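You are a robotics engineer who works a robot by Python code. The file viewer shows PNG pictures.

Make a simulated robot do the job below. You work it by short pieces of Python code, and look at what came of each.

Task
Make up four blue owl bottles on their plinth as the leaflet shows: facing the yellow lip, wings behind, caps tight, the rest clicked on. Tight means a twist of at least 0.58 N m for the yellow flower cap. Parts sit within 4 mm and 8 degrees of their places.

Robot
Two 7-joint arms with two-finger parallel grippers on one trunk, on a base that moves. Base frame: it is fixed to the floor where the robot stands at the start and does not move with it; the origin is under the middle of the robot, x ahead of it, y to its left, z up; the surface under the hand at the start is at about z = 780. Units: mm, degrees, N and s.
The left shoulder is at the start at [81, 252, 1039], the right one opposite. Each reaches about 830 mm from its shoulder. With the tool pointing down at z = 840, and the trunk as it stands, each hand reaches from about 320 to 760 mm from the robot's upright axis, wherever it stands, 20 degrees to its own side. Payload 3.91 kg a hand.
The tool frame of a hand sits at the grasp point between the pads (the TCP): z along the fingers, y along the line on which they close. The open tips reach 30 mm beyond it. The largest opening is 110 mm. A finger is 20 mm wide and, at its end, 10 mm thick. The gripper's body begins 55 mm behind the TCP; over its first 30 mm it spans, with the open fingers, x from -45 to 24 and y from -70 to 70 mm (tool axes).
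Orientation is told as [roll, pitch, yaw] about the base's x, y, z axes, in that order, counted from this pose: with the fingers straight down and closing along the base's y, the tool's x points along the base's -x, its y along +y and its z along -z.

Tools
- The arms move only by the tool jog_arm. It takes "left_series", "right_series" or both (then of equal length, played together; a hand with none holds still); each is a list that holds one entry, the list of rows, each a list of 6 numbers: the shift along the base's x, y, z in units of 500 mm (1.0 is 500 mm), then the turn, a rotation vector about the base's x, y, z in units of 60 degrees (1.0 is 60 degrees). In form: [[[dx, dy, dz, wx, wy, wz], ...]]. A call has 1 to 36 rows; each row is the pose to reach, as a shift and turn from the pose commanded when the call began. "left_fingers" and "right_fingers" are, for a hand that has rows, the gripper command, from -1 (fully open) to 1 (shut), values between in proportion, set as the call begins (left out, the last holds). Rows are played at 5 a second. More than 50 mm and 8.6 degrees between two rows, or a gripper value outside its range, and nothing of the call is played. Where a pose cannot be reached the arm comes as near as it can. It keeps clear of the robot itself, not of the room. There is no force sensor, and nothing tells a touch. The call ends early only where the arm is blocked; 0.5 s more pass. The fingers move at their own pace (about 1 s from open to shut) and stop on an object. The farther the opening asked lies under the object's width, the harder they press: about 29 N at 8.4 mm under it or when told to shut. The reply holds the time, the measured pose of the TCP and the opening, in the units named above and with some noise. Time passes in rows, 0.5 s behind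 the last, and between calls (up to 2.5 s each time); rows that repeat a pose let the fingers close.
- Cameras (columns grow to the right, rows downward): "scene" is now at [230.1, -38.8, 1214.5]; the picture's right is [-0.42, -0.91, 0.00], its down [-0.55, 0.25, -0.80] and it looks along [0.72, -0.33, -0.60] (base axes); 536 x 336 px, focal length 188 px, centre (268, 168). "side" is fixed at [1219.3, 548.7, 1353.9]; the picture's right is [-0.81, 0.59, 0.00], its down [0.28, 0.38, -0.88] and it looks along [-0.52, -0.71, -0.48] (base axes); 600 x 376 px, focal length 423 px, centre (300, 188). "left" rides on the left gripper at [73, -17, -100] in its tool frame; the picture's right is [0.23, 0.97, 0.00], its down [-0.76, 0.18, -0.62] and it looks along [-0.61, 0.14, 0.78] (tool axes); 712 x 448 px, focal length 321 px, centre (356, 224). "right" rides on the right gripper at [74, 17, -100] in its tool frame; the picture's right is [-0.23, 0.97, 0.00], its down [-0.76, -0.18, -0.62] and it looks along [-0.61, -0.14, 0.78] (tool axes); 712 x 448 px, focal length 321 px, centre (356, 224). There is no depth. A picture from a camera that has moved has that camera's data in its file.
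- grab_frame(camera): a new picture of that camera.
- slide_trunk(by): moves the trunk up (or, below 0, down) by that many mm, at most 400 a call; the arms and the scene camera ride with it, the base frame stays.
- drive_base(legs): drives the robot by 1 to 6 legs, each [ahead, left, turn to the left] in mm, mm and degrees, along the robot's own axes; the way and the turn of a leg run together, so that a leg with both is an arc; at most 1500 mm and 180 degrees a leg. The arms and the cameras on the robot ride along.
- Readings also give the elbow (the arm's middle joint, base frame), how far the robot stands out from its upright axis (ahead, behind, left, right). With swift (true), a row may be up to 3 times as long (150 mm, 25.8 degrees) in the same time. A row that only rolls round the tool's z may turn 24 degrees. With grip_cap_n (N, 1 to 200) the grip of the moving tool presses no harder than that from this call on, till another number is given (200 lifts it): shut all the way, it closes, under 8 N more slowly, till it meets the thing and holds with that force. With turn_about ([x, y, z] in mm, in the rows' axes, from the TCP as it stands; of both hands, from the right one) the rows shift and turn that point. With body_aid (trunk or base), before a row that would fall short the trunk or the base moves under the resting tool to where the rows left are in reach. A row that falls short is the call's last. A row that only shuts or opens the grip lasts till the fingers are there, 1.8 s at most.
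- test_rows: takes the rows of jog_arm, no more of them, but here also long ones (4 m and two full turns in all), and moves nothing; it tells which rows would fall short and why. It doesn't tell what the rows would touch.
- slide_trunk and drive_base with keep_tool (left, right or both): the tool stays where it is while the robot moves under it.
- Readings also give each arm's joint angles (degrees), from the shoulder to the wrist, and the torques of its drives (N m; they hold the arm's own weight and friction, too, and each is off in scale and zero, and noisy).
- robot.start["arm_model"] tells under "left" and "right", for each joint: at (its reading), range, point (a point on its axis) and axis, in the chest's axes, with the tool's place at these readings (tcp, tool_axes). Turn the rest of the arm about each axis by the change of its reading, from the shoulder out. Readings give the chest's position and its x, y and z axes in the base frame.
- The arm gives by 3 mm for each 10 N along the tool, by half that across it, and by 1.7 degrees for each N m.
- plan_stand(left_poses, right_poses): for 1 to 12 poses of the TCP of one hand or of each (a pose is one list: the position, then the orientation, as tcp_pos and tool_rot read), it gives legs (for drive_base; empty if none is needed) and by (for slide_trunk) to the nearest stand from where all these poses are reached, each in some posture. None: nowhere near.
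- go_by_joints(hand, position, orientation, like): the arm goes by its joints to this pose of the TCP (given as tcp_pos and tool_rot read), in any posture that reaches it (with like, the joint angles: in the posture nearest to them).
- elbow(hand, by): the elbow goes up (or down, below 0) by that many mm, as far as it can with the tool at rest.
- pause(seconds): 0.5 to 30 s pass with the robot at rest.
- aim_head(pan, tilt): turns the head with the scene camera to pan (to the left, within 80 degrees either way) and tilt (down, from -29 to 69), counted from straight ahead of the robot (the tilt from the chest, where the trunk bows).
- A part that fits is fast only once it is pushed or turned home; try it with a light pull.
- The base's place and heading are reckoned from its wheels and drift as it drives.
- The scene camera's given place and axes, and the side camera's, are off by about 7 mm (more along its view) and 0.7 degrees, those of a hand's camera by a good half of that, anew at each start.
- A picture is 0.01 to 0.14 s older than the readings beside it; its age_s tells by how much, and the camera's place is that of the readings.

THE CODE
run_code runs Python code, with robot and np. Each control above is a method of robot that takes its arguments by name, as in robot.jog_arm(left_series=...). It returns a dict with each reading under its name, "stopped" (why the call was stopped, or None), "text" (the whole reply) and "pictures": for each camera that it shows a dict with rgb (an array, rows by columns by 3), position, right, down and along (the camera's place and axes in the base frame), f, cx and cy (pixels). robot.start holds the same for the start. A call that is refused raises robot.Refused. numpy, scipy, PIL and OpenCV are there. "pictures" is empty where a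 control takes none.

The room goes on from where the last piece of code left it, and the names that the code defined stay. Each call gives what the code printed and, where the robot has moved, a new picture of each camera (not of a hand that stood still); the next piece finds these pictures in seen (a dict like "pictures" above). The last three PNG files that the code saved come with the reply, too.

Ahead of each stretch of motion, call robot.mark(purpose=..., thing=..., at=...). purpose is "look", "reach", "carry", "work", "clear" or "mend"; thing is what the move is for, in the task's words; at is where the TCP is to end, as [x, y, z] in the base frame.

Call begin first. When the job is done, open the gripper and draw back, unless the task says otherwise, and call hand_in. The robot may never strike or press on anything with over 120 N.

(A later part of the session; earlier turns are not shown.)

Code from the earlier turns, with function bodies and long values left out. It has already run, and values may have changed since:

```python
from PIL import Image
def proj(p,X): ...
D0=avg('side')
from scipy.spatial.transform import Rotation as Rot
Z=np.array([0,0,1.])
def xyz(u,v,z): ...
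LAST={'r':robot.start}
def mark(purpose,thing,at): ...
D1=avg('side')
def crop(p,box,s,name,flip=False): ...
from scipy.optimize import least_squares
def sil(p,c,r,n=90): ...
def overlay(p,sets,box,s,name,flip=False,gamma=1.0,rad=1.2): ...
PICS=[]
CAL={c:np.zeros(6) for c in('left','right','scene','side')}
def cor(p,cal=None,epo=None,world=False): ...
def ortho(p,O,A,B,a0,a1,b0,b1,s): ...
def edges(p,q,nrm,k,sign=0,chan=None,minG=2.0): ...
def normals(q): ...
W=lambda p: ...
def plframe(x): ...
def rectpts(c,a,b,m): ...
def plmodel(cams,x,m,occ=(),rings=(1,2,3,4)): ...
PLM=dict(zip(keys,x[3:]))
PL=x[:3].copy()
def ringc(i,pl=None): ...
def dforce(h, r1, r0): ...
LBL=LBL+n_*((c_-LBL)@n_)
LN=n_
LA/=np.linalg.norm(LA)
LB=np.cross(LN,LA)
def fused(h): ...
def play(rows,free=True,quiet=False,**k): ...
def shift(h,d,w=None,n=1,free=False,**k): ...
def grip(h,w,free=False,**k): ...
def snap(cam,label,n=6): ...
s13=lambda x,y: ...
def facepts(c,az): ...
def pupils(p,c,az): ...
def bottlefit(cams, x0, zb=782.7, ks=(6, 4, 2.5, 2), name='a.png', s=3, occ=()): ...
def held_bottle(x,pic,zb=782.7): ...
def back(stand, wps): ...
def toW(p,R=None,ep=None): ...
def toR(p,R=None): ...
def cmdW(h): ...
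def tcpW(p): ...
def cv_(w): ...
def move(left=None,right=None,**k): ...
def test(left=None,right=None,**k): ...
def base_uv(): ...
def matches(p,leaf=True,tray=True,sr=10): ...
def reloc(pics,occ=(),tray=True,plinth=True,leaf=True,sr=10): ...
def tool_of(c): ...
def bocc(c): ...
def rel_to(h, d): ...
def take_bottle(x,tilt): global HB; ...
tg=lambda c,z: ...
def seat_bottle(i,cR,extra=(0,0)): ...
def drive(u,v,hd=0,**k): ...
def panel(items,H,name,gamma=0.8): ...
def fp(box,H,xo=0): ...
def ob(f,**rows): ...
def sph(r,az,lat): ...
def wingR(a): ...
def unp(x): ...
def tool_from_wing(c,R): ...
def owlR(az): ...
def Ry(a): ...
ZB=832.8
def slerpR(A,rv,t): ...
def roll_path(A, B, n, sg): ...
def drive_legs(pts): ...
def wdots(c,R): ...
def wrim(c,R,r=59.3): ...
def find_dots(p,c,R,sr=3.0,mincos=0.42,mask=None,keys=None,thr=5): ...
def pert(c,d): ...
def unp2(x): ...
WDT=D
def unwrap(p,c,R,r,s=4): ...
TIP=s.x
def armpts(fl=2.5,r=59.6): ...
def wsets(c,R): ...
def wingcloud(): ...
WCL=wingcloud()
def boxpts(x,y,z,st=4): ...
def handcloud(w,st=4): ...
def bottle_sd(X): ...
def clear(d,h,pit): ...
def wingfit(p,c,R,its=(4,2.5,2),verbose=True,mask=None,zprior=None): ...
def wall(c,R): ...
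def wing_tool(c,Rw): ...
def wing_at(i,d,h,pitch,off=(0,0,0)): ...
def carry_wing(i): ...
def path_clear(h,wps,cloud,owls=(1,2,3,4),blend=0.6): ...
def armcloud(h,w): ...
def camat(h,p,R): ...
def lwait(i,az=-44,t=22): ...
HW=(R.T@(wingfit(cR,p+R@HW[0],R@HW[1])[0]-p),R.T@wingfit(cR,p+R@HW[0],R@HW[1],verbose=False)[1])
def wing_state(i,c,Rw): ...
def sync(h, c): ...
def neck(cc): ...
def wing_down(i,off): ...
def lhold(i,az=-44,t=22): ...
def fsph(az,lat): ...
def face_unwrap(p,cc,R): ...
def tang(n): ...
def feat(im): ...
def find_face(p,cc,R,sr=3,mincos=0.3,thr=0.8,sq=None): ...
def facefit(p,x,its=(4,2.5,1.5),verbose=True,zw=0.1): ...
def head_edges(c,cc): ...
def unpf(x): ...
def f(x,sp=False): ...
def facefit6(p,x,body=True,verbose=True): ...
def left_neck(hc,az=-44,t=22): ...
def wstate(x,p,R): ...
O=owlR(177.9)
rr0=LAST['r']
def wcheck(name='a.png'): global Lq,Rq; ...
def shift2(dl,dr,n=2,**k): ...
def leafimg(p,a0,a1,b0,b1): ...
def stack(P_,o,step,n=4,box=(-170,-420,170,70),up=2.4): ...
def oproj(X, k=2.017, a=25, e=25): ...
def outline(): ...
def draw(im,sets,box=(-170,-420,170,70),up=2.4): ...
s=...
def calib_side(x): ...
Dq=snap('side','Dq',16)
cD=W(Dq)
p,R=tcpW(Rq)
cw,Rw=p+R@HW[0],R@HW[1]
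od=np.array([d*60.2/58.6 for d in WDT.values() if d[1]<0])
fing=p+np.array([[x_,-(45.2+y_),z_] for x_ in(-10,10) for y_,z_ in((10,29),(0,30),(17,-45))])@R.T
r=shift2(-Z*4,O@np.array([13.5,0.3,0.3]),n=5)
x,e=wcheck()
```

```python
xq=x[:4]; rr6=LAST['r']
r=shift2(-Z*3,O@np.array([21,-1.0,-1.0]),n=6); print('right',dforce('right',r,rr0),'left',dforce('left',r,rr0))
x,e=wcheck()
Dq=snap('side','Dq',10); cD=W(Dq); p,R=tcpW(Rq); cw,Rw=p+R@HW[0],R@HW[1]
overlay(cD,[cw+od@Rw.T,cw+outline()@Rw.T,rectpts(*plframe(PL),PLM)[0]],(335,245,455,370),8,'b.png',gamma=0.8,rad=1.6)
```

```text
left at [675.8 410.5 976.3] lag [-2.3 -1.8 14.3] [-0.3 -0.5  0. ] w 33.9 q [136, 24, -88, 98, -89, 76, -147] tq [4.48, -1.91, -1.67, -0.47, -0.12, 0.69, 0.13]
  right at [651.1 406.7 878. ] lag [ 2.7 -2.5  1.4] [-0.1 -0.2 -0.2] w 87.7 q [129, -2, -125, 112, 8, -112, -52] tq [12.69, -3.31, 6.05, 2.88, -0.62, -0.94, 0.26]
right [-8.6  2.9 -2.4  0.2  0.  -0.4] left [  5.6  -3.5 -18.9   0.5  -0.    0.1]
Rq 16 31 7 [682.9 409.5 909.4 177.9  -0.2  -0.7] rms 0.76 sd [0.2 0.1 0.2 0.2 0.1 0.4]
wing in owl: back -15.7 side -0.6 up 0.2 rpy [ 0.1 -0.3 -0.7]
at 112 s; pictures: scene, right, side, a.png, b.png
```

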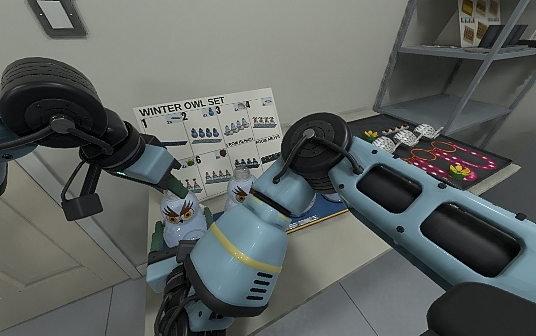

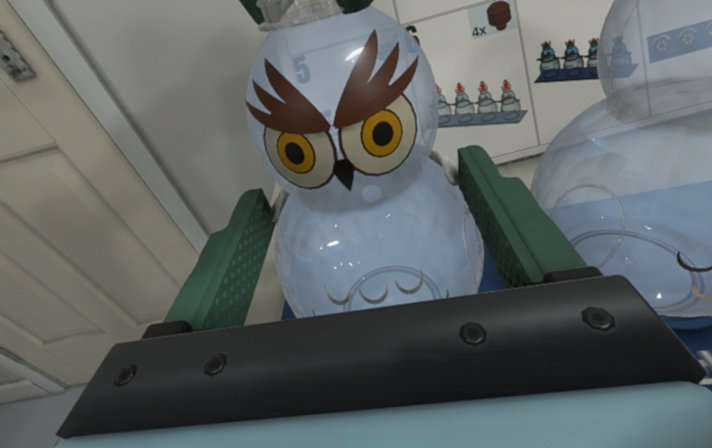

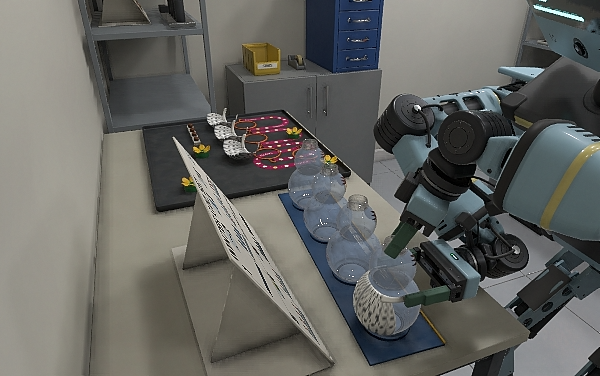

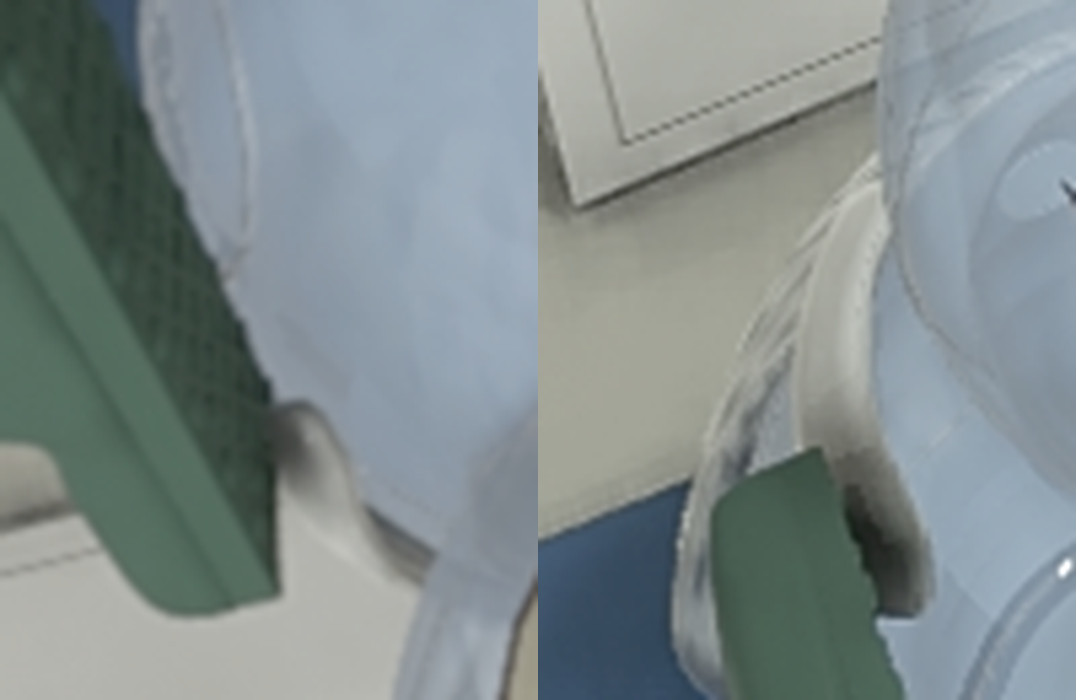

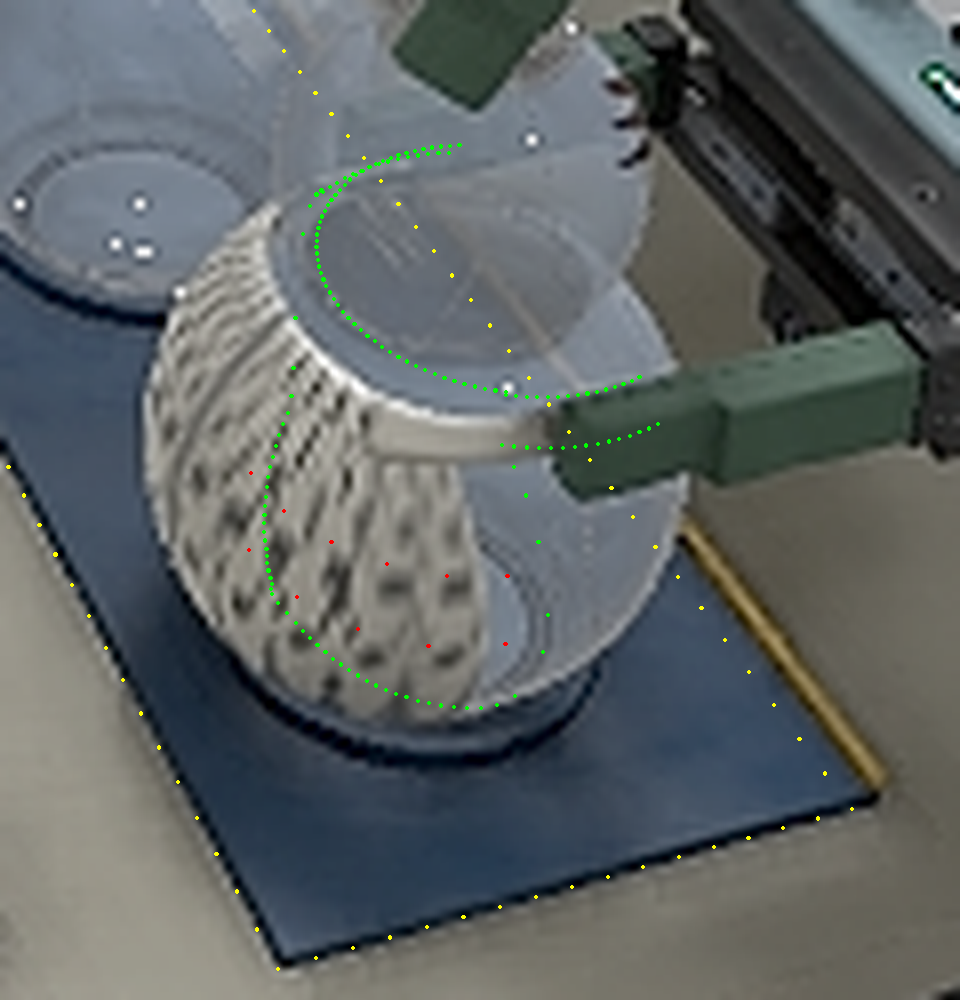

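```python
xq=x[:4]; rr7=LAST['r']; Lq7=Lq; Rq7=Rq
r=shift('right',O@np.array([-7.5,0.8,0.5]),n=3); print('right',dforce('right',r,rr0),'left',dforce('left',r,rr0))
x,e=wcheck()
```

```text
right at [654.5 408.  877.1] lag [-1.4 -0.1  0. ] [-0.4 -0.3 -0.4] w 87.7 q [129, -2, -125, 111, 8, -112, -52] tq [14.88, -1.08, 5.68, 0.59, -0.98, -0.29, 0.2]
right [ 1.9  2.4 -1.7  0.2  0.2  0.3] left [ -0.1  -1.4 -18.6   0.2  -0.5   0.1]
Rq 16 31 5 [683.5 411.1 908.2 178.4  -0.4  -0.6] rms 0.96 sd [0.2 0.1 0.2 0.2 0.1 0.4]
wing in owl: back -12.8 side -0.3 up 0.5 rpy [ 0.3 -0.2 -1.3]
at 113 s; pictures: scene, right, side, a.png
```

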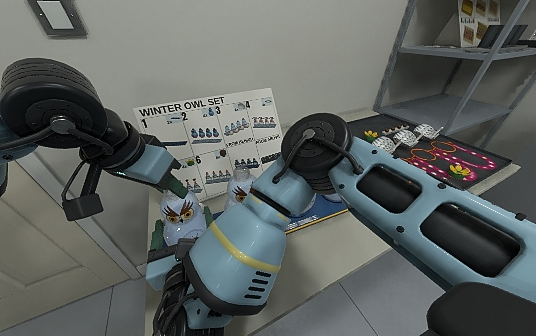

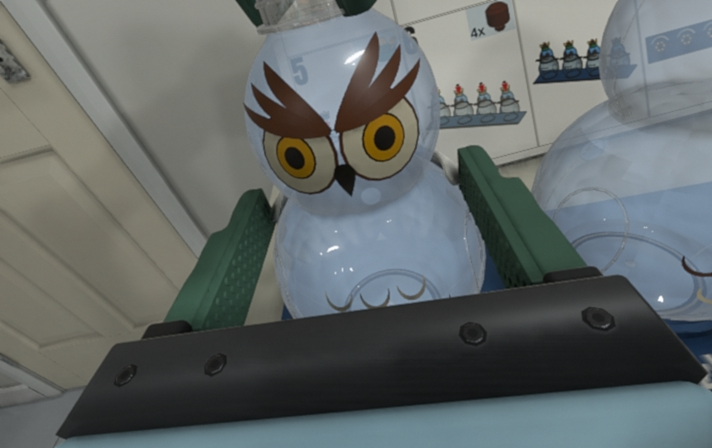

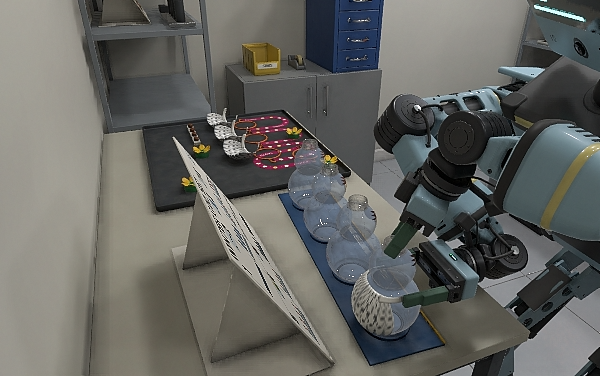

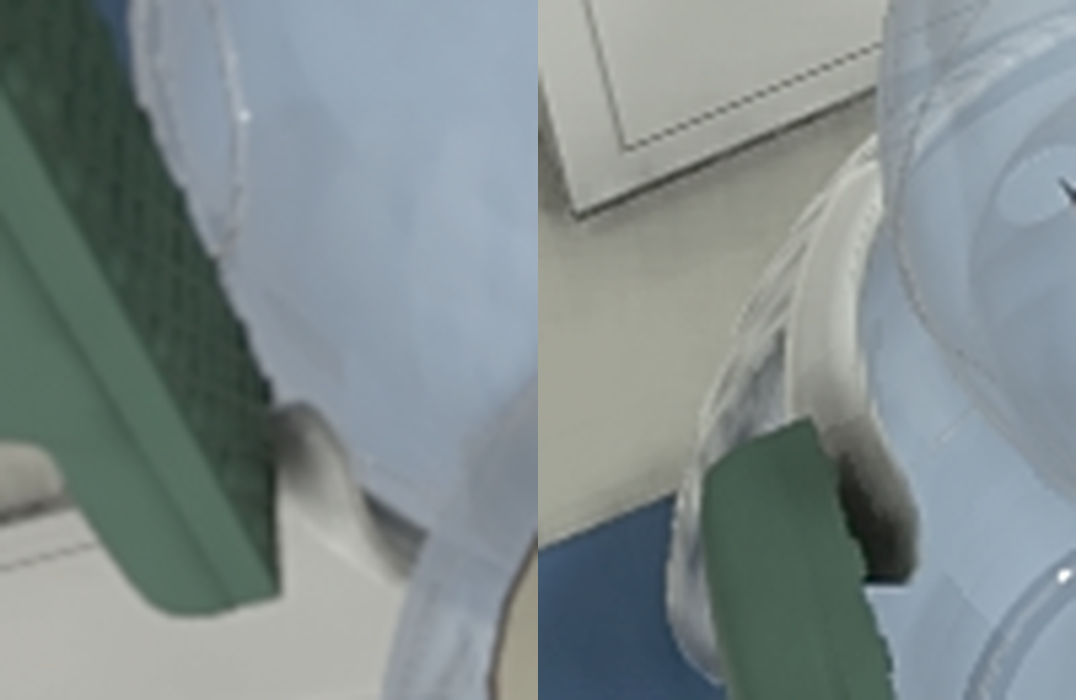

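```python
xq=x[:4]; rr8=LAST['r']
r=shift('right',O@np.array([-5,0,0]),n=2); print('right',dforce('right',r,rr0),'left',dforce('left',r,rr0))
x,e=wcheck()
```

```text
right at [656.7 407.3 878.9] lag [-4.2 -0.7  1.8] [-0.4  0.1 -0.9] w 87.7 q [128, -2, -125, 111, 9, -112, -52] tq [16.22, 1.15, 5.91, -2.78, -1.86, 0.43, 0.14]
right [15.   5.6 -2.9  0.1 -0.2  0.6] left [ -2.9  -0.4 -17.8   0.1  -0.4  -0.3]
Rq 16 29 6 [684.8 409.9 909.8 179.   -0.2  -0.1] rms 0.92 sd [0.2 0.1 0.2 0.2 0.1 0.4]
wing in owl: back -12.3 side -0.7 up 0.6 rpy [ 0.3 -0.6 -2.4]
at 114 s; pictures: scene, right, side, a.png
```

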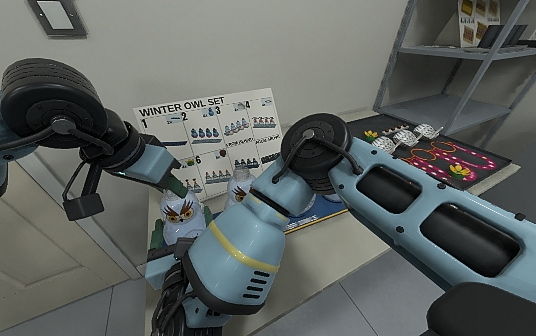

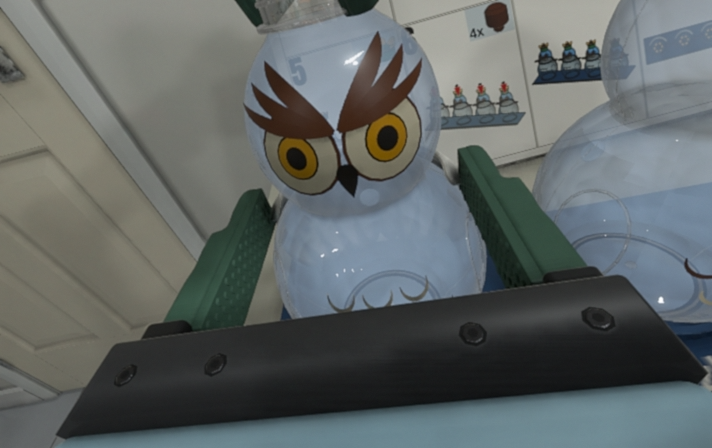

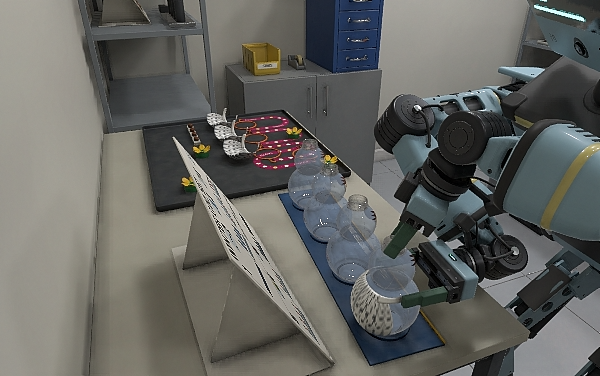

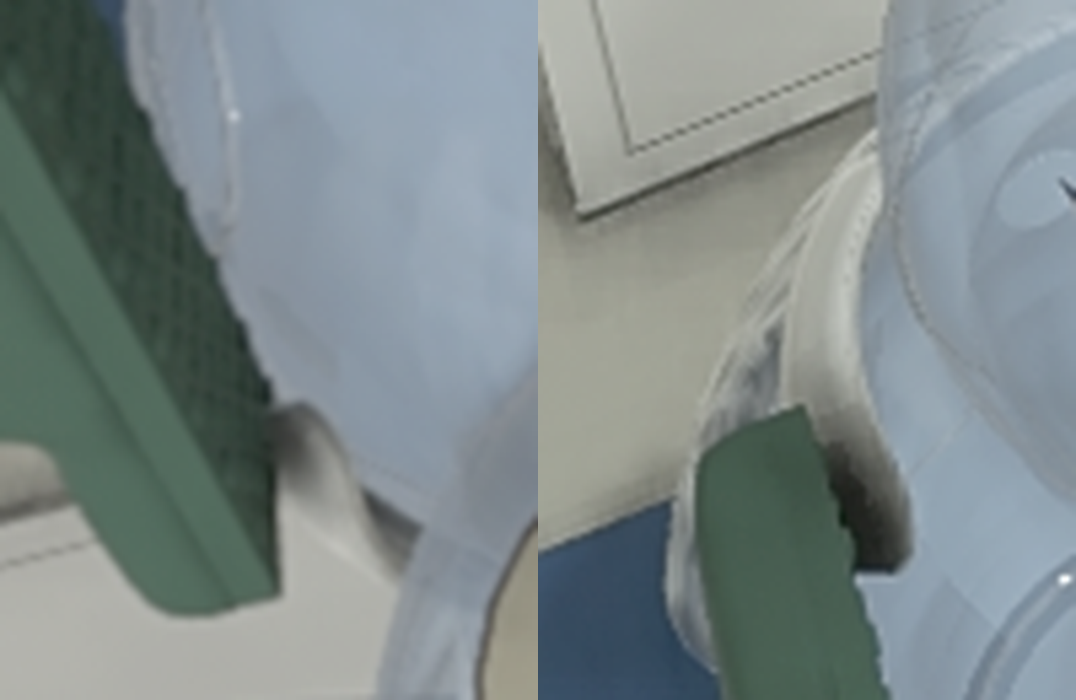

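```python
xq=x[:4]; Lq9=Lq
mark('clear','wings',toR(tcpW(Rq)[0]))
r=shift('right',O@np.array([5,0,0]),n=2)
r=grip('right',108,free=True)
x,e=wcheck()
Dq=snap('side','Dq',10); cD=W(Dq); cw,Rw=xyz(x[0]-1,x[1],x[2]-76.2),owlR(x[3])
overlay(cD,[cw+od@Rw.T,cw+outline()@Rw.T,rectpts(*plframe(PL),PLM)[0]],(335,245,455,370),8,'b.png',gamma=0.8,rad=1.6)
```

```text
right at [655.8 407.6 877. ] lag [-0.1 -0.5 -0.1] [-0.5 -0.3 -0.6] w 87.7 q [129, -2, -125, 111, 8, -112, -52] tq [14.34, -1.8, 5.58, 1.04, -0.95, -0.14, 0.24]
  right at [655.9 408.6 876.3] lag [-0.   0.5 -0.8] [-0.3 -0.  -0. ] w 108.5 q [129, -2, -125, 111, 8, -111, -52] tq [15.55, 0.25, 5.66, 1.14, -0.93, -1.18, 0.11]
Rq 16 33 24 [684.9 409.7 909.  178.8   0.   -1.2] rms 0.81 sd [0.2 0.1 0.2 0.2 0.1 0.3]
wing in owl: back -13.0 side -2.4 up -1.0 rpy [ 0.2 -0.5 -1.3]
at 115 s; pictures: scene, right, side, a.png, b.png
```

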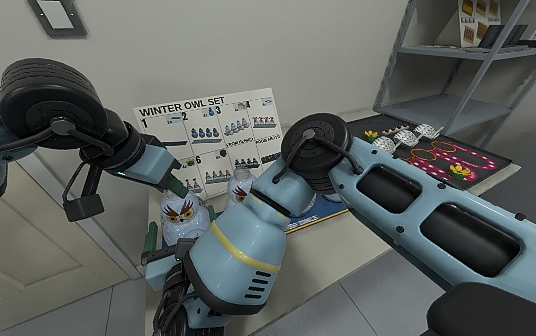

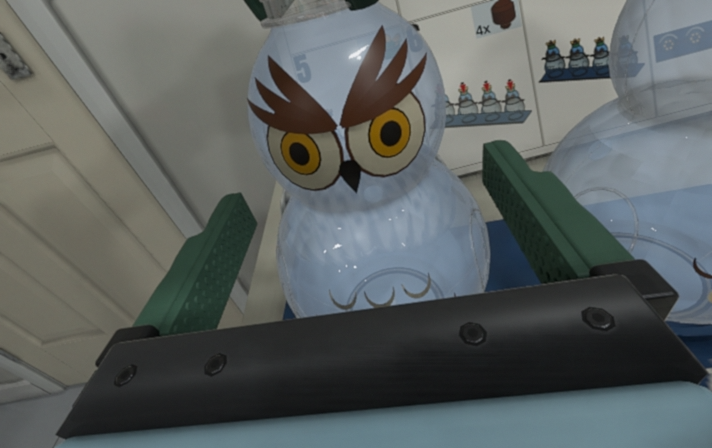

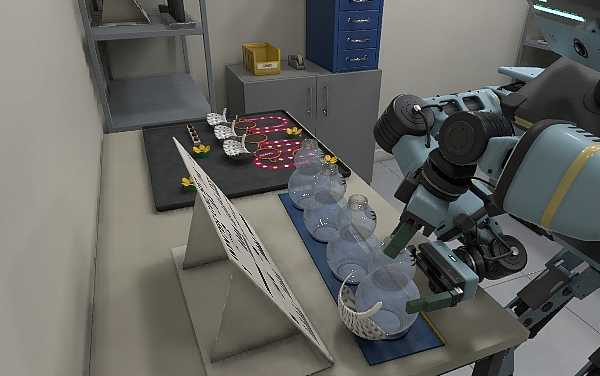

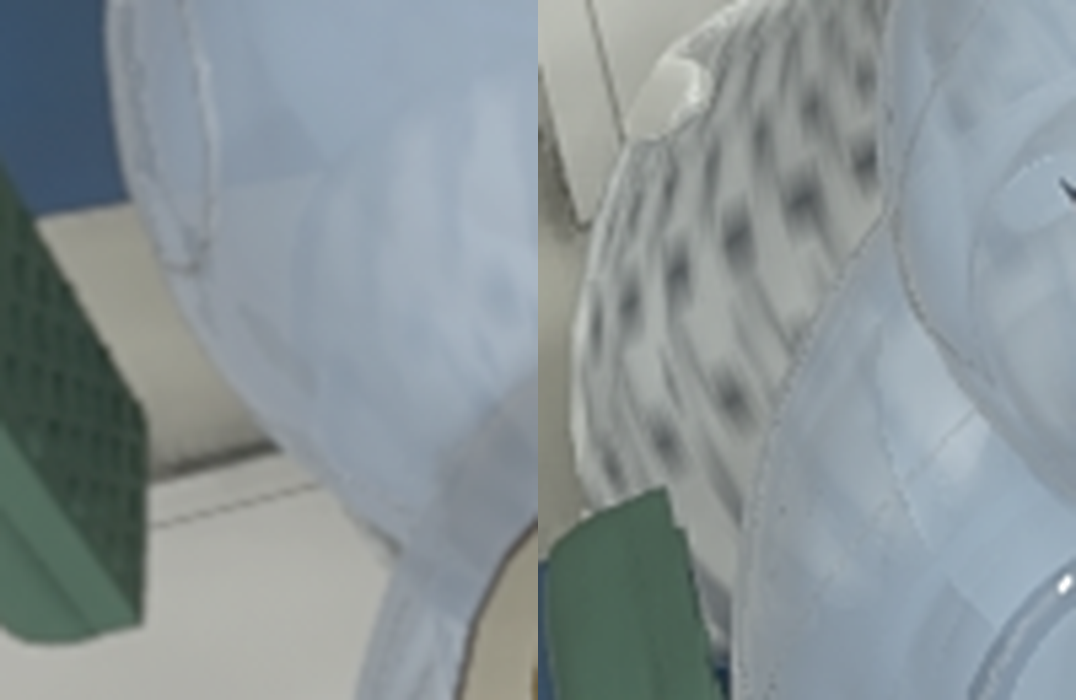

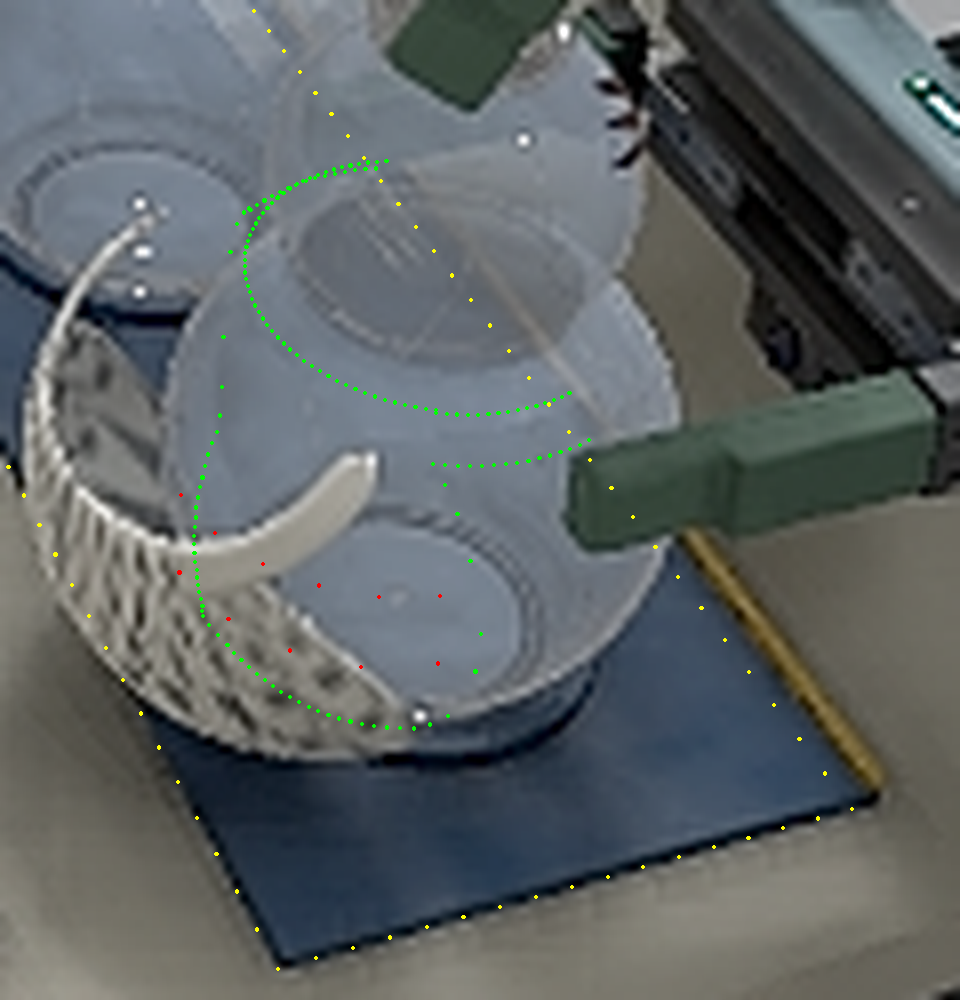

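```python
cL=W(Lq); xo=facefit6(cL,[684,410,909,178.8])
fd=lambda x,y:(335+x/8,245+y/8); fl2=fp((400,0,500,130),700,538)
O=owlR(178.5); c0=xyz(684.5,410,ZB)
def wp_(x): return c0+O@x[:3],O@Rot.from_rotvec(np.radians(x[3:])).as_matrix()
def f(x):
    c,R=wp_(x); P_=c+WCL@R.T
    return np.r_[proj(cD,c+R@(TIP*[1,-1,1]))-fd(372,458),proj(cD,c+R@TIP)-fd(160,210),proj(cL,c+R@(TIP*[1,-1,1]))-fl2(700,68),(P_[:,2].min()-781.5)*1.0,bottle_sd(P_-c0)[P_[:,2]>790].min()*0.3,x[3]/8,x[5]/8]
s=least_squares(f,[-25,0,5,0,-45,0]); print(s.x,np.round(s.fun,1)); cw,Rw=wp_(s.x)
a=overlay(cD,[cw+od@Rw.T,cw+outline()@Rw.T],(325,255,425,355),8,None,gamma=0.8,rad=1.6)
b=overlay(cL,[cw+np.array(list(WDT.values()))@Rw.T,cw+outline()@Rw.T],(380,20,500,160),800/140,None,True,gamma=0.8,rad=1.6)
Image.fromarray(np.hstack([np.array(a),np.array(b.resize((b.width,800)))])).save('a.png')
```

```text
Lq 11 19 15 [681.3 409.2 908.5 178.5   1.1   0.5] rms 0.89 sd [0.3 0.3 0.5 0.3 0.3 0.4]
[-28.1  -7.2   8.1  -5.1 -34.4   3.3] [-2.8 -2.7  0.1  0.2  0.7 -1.2  0.3  0.1 -0.6  0.4]
at 115 s; pictures: a.png
```

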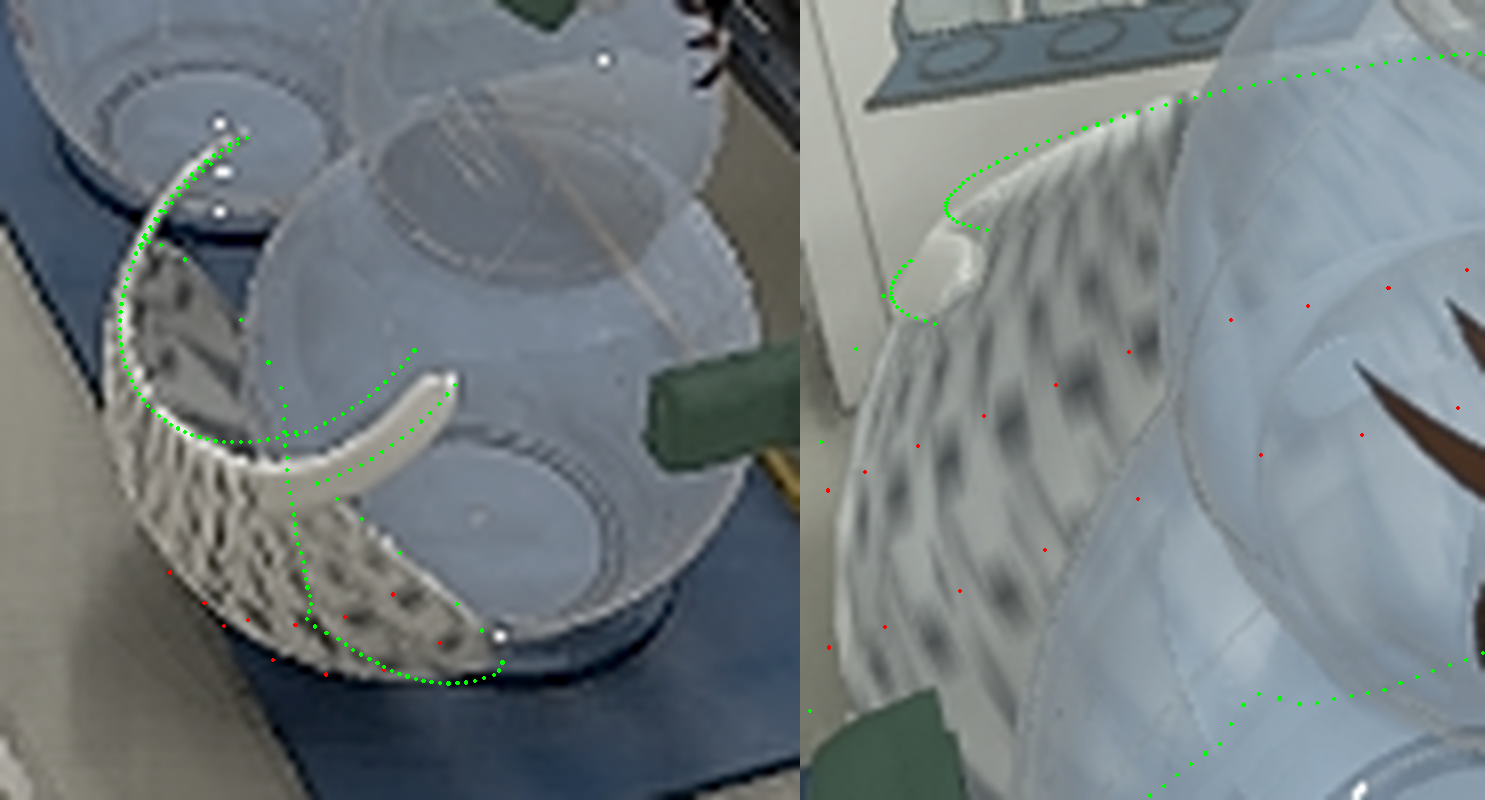

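```python
from PIL import Image
for c in ['scene','side','left']:
    r=robot.grab_frame(camera=c)
    Image.fromarray(r['pictures'][c]['rgb']).resize((1424,896),Image.LANCZOS).save(f'now_{c}.png')
print(r['text'])
```

```text
taken
at 115 s; pictures: now_scene.png, now_side.png, now_left.png
```

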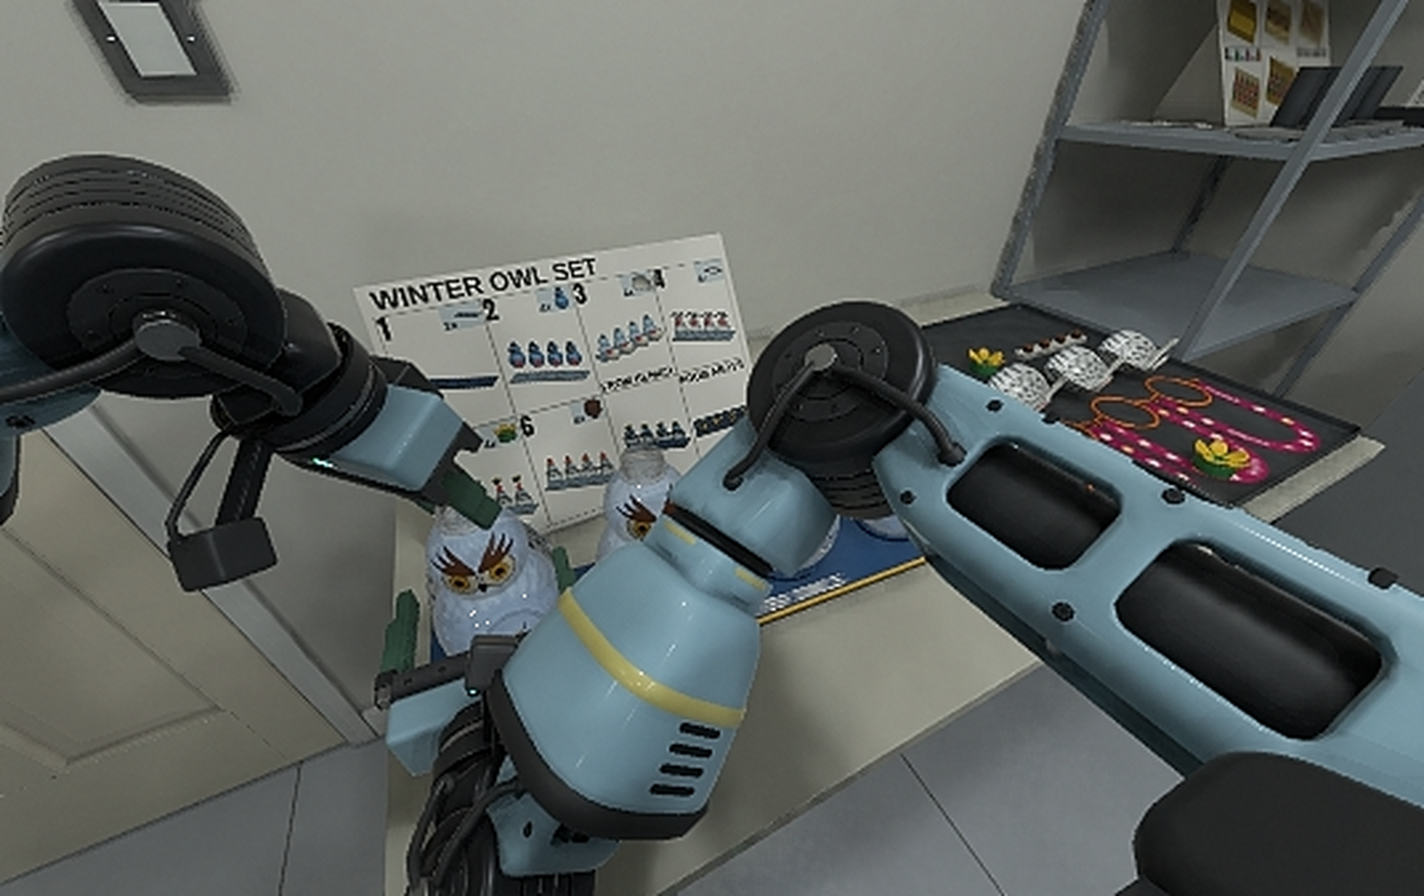

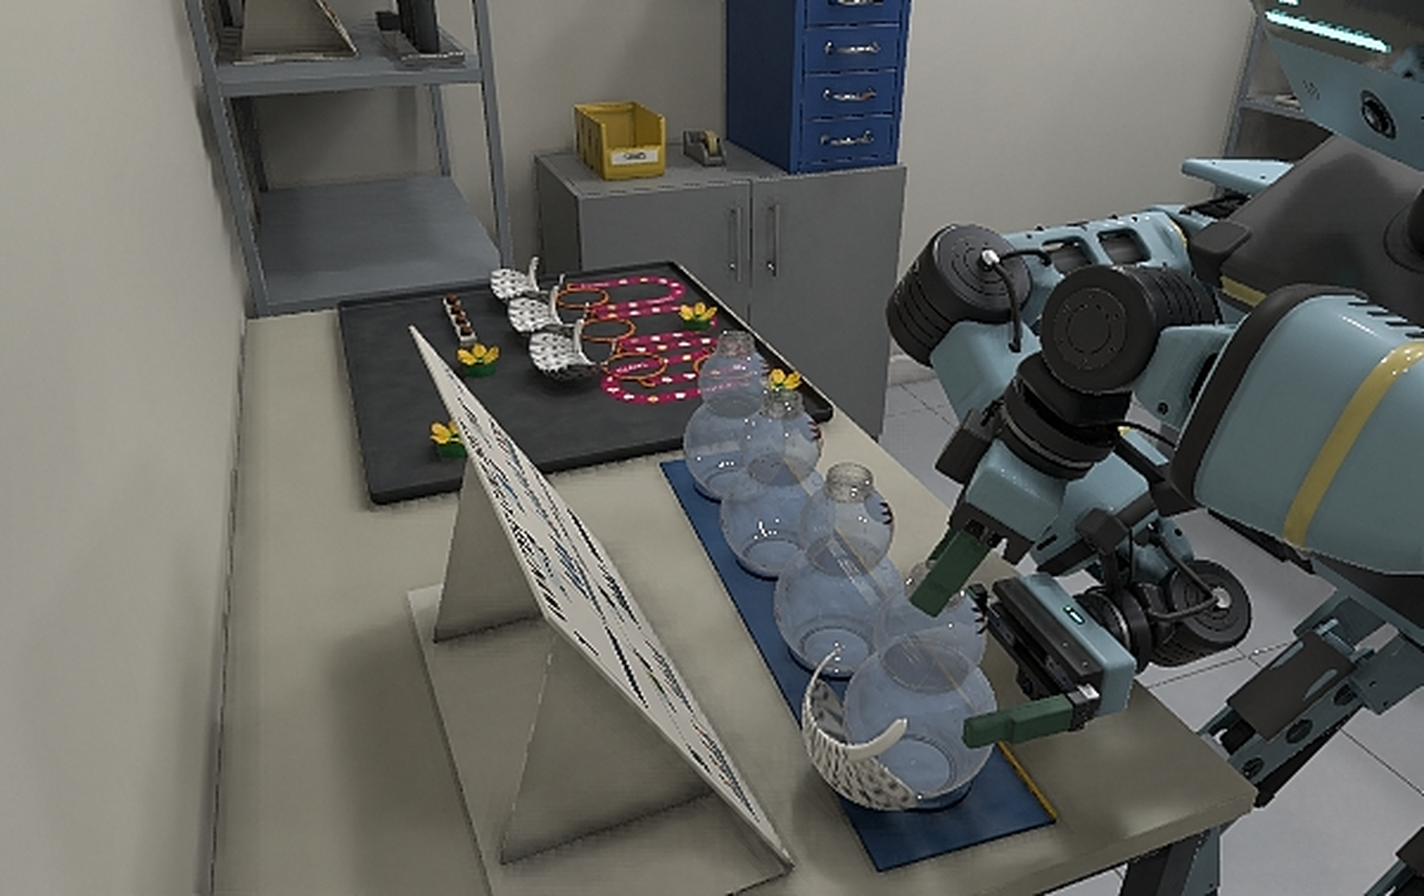

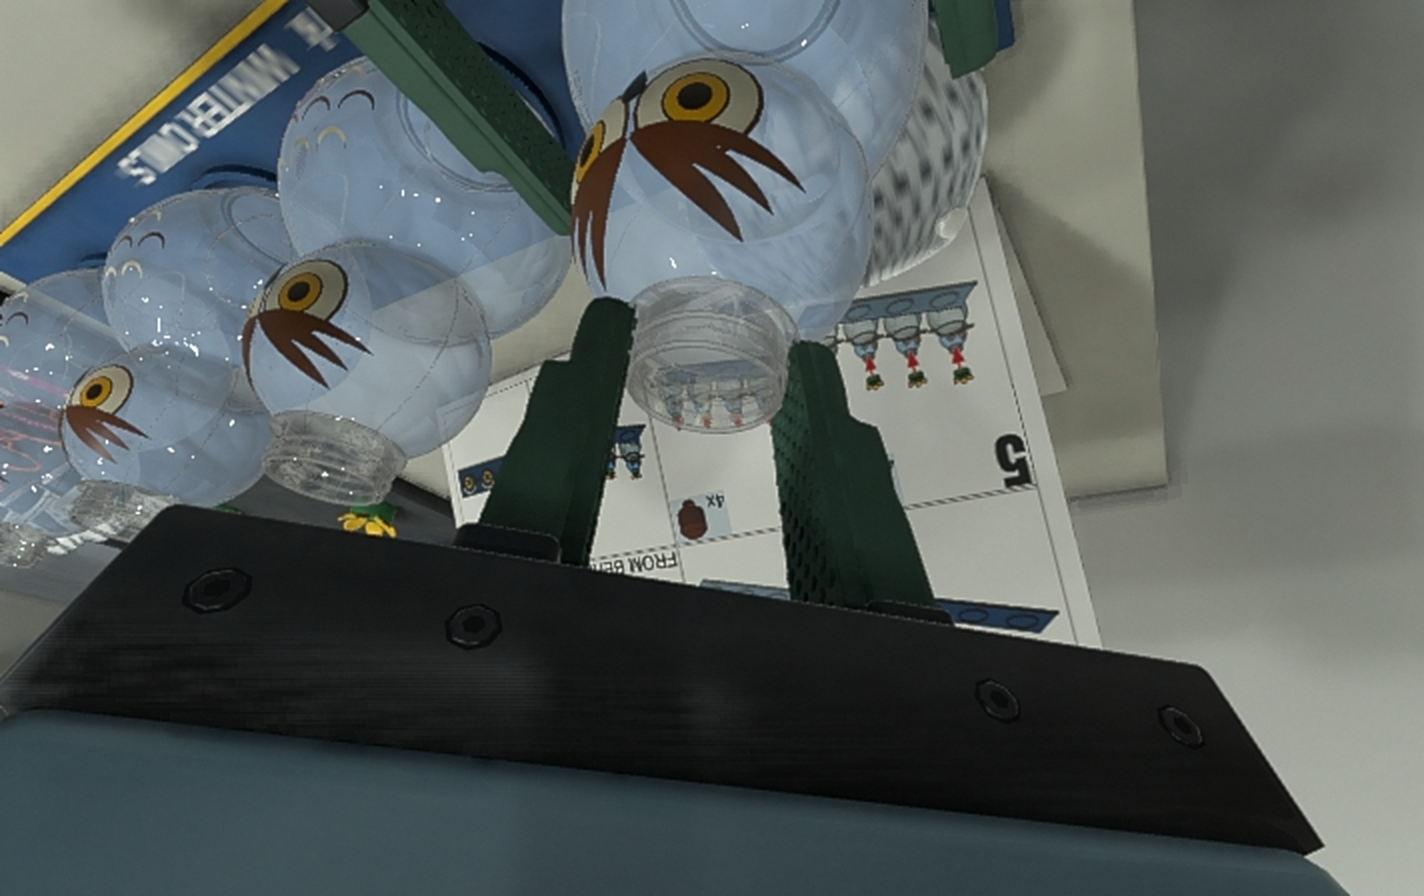

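```python
print([(i,p['label']) for i,p in enumerate(PICS)][:42])
best=[]
for i,p in enumerate(PICS):
    if p['cam'] not in('left','right'): continue
    try: w=W(p)
    except Exception as e: continue
    row=[]
    for a,b in [(260,200),(260,60),(365,60)]:
        X=LBL+LA*a+LB*b; q=proj(w,X[None])[0]; d=X-w['position']
        ok=20<q[0]<690 and 20<q[1]<430 and d@w['along']>0
        row.append(round(float(321/(d@w['along'])*abs(d@LN)/np.linalg.norm(d)),2) if ok else 0)
    best.append((i,p['label'],row))
for b in best:
    if max(b[2])>0.9: print(b)
```

```text
[(0, 'S0'), (1, 'R0'), (2, 'L0'), (3, 'D0'), (4, 'S1'), (5, 'R1'), (6, 'L1'), (7, 'L2'), (8, 'L3'), (9, 'R2'), (10, 'L4'), (11, 'S2'), (12, 'R3'), (13, 'R4'), (14, 'R5'), (15, 'S5'), (16, 'L5'), (17, 'R6'), (18, 'L6'), (19, 'S6'), (20, 'R7'), (21, 'L7'), (22, 'L8'), (23, 'R8'), (24, 'R9'), (25, 'R10'), (26, 'S10'), (27, 'L10'), (28, 'R11'), (29, 'R12'), (30, 'R13'), (31, 'S13'), (32, 'L13'), (33, 'R14'), (34, 'R15'), (35, 'S15'), (36, 'L15'), (37, 'Rg'), (38, 'R16'), (39, 'S16'), (40, 'L16'), (41, 'R17')]
(6, 'L1', [0.96, 0.77, 0.78])
(7, 'L2', [1.77, 0, 0])
(8, 'L3', [1.31, 1.82, 1.82])
(14, 'R5', [0, 0.96, 0.98])
(17, 'R6', [0, 1.0, 1.02])
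(20, 'R7', [0, 1.0, 1.02])
(23, 'R8', [0, 1.0, 1.02])
(24, 'R9', [0, 1.0, 1.02])
(30, 'R13', [0.75, 1.01, 0.91])
(33, 'R14', [0.73, 1.02, 0.92])
(38, 'R16', [0.71, 0.91, 0.74])
(58, 'R24', [0, 0.93, 0])
(60, 'R25', [0, 0.96, 0])
(62, 'R26', [0, 0.96, 0])
(64, 'Rq', [0, 0.94, 0])
(66, 'Rq', [0, 0.94, 0])
(68, 'Rq', [0, 0.94, 0])
(71, 'Rq', [0, 0.93, 0])
(73, 'Rq', [0, 0.95, 0])
(75, 'Rq', [0, 0.97, 0])
(79, 'Rq', [0, 0.95, 0])
(81, 'Rq', [0, 0.91, 0])
(84, 'Rq', [0, 0.91, 0])
(86, 'Rq', [0, 0.91, 0])
(88, 'Rq', [0, 0.92, 0])
at 115 s; pictures: none, as the robot has not moved
```

```python
def leaf(i,a0,a1,b0,b1,s):
    im,m=ortho(W(PICS[i]),LBL+LB*b1,LA,-LB,a0,a1,0,b1-b0,s); return (255*(im/255.)**0.9).astype(np.uint8)
Image.fromarray(leaf(7,200,420,120,270,7)).save('a.png')
Image.fromarray(leaf(8,200,420,0,150,7)).save('b.png')
Image.fromarray(leaf(6,0,420,0,300,3.4)).save('c.png')
```

```text
at 115 s; pictures: a.png, b.png, c.png
```

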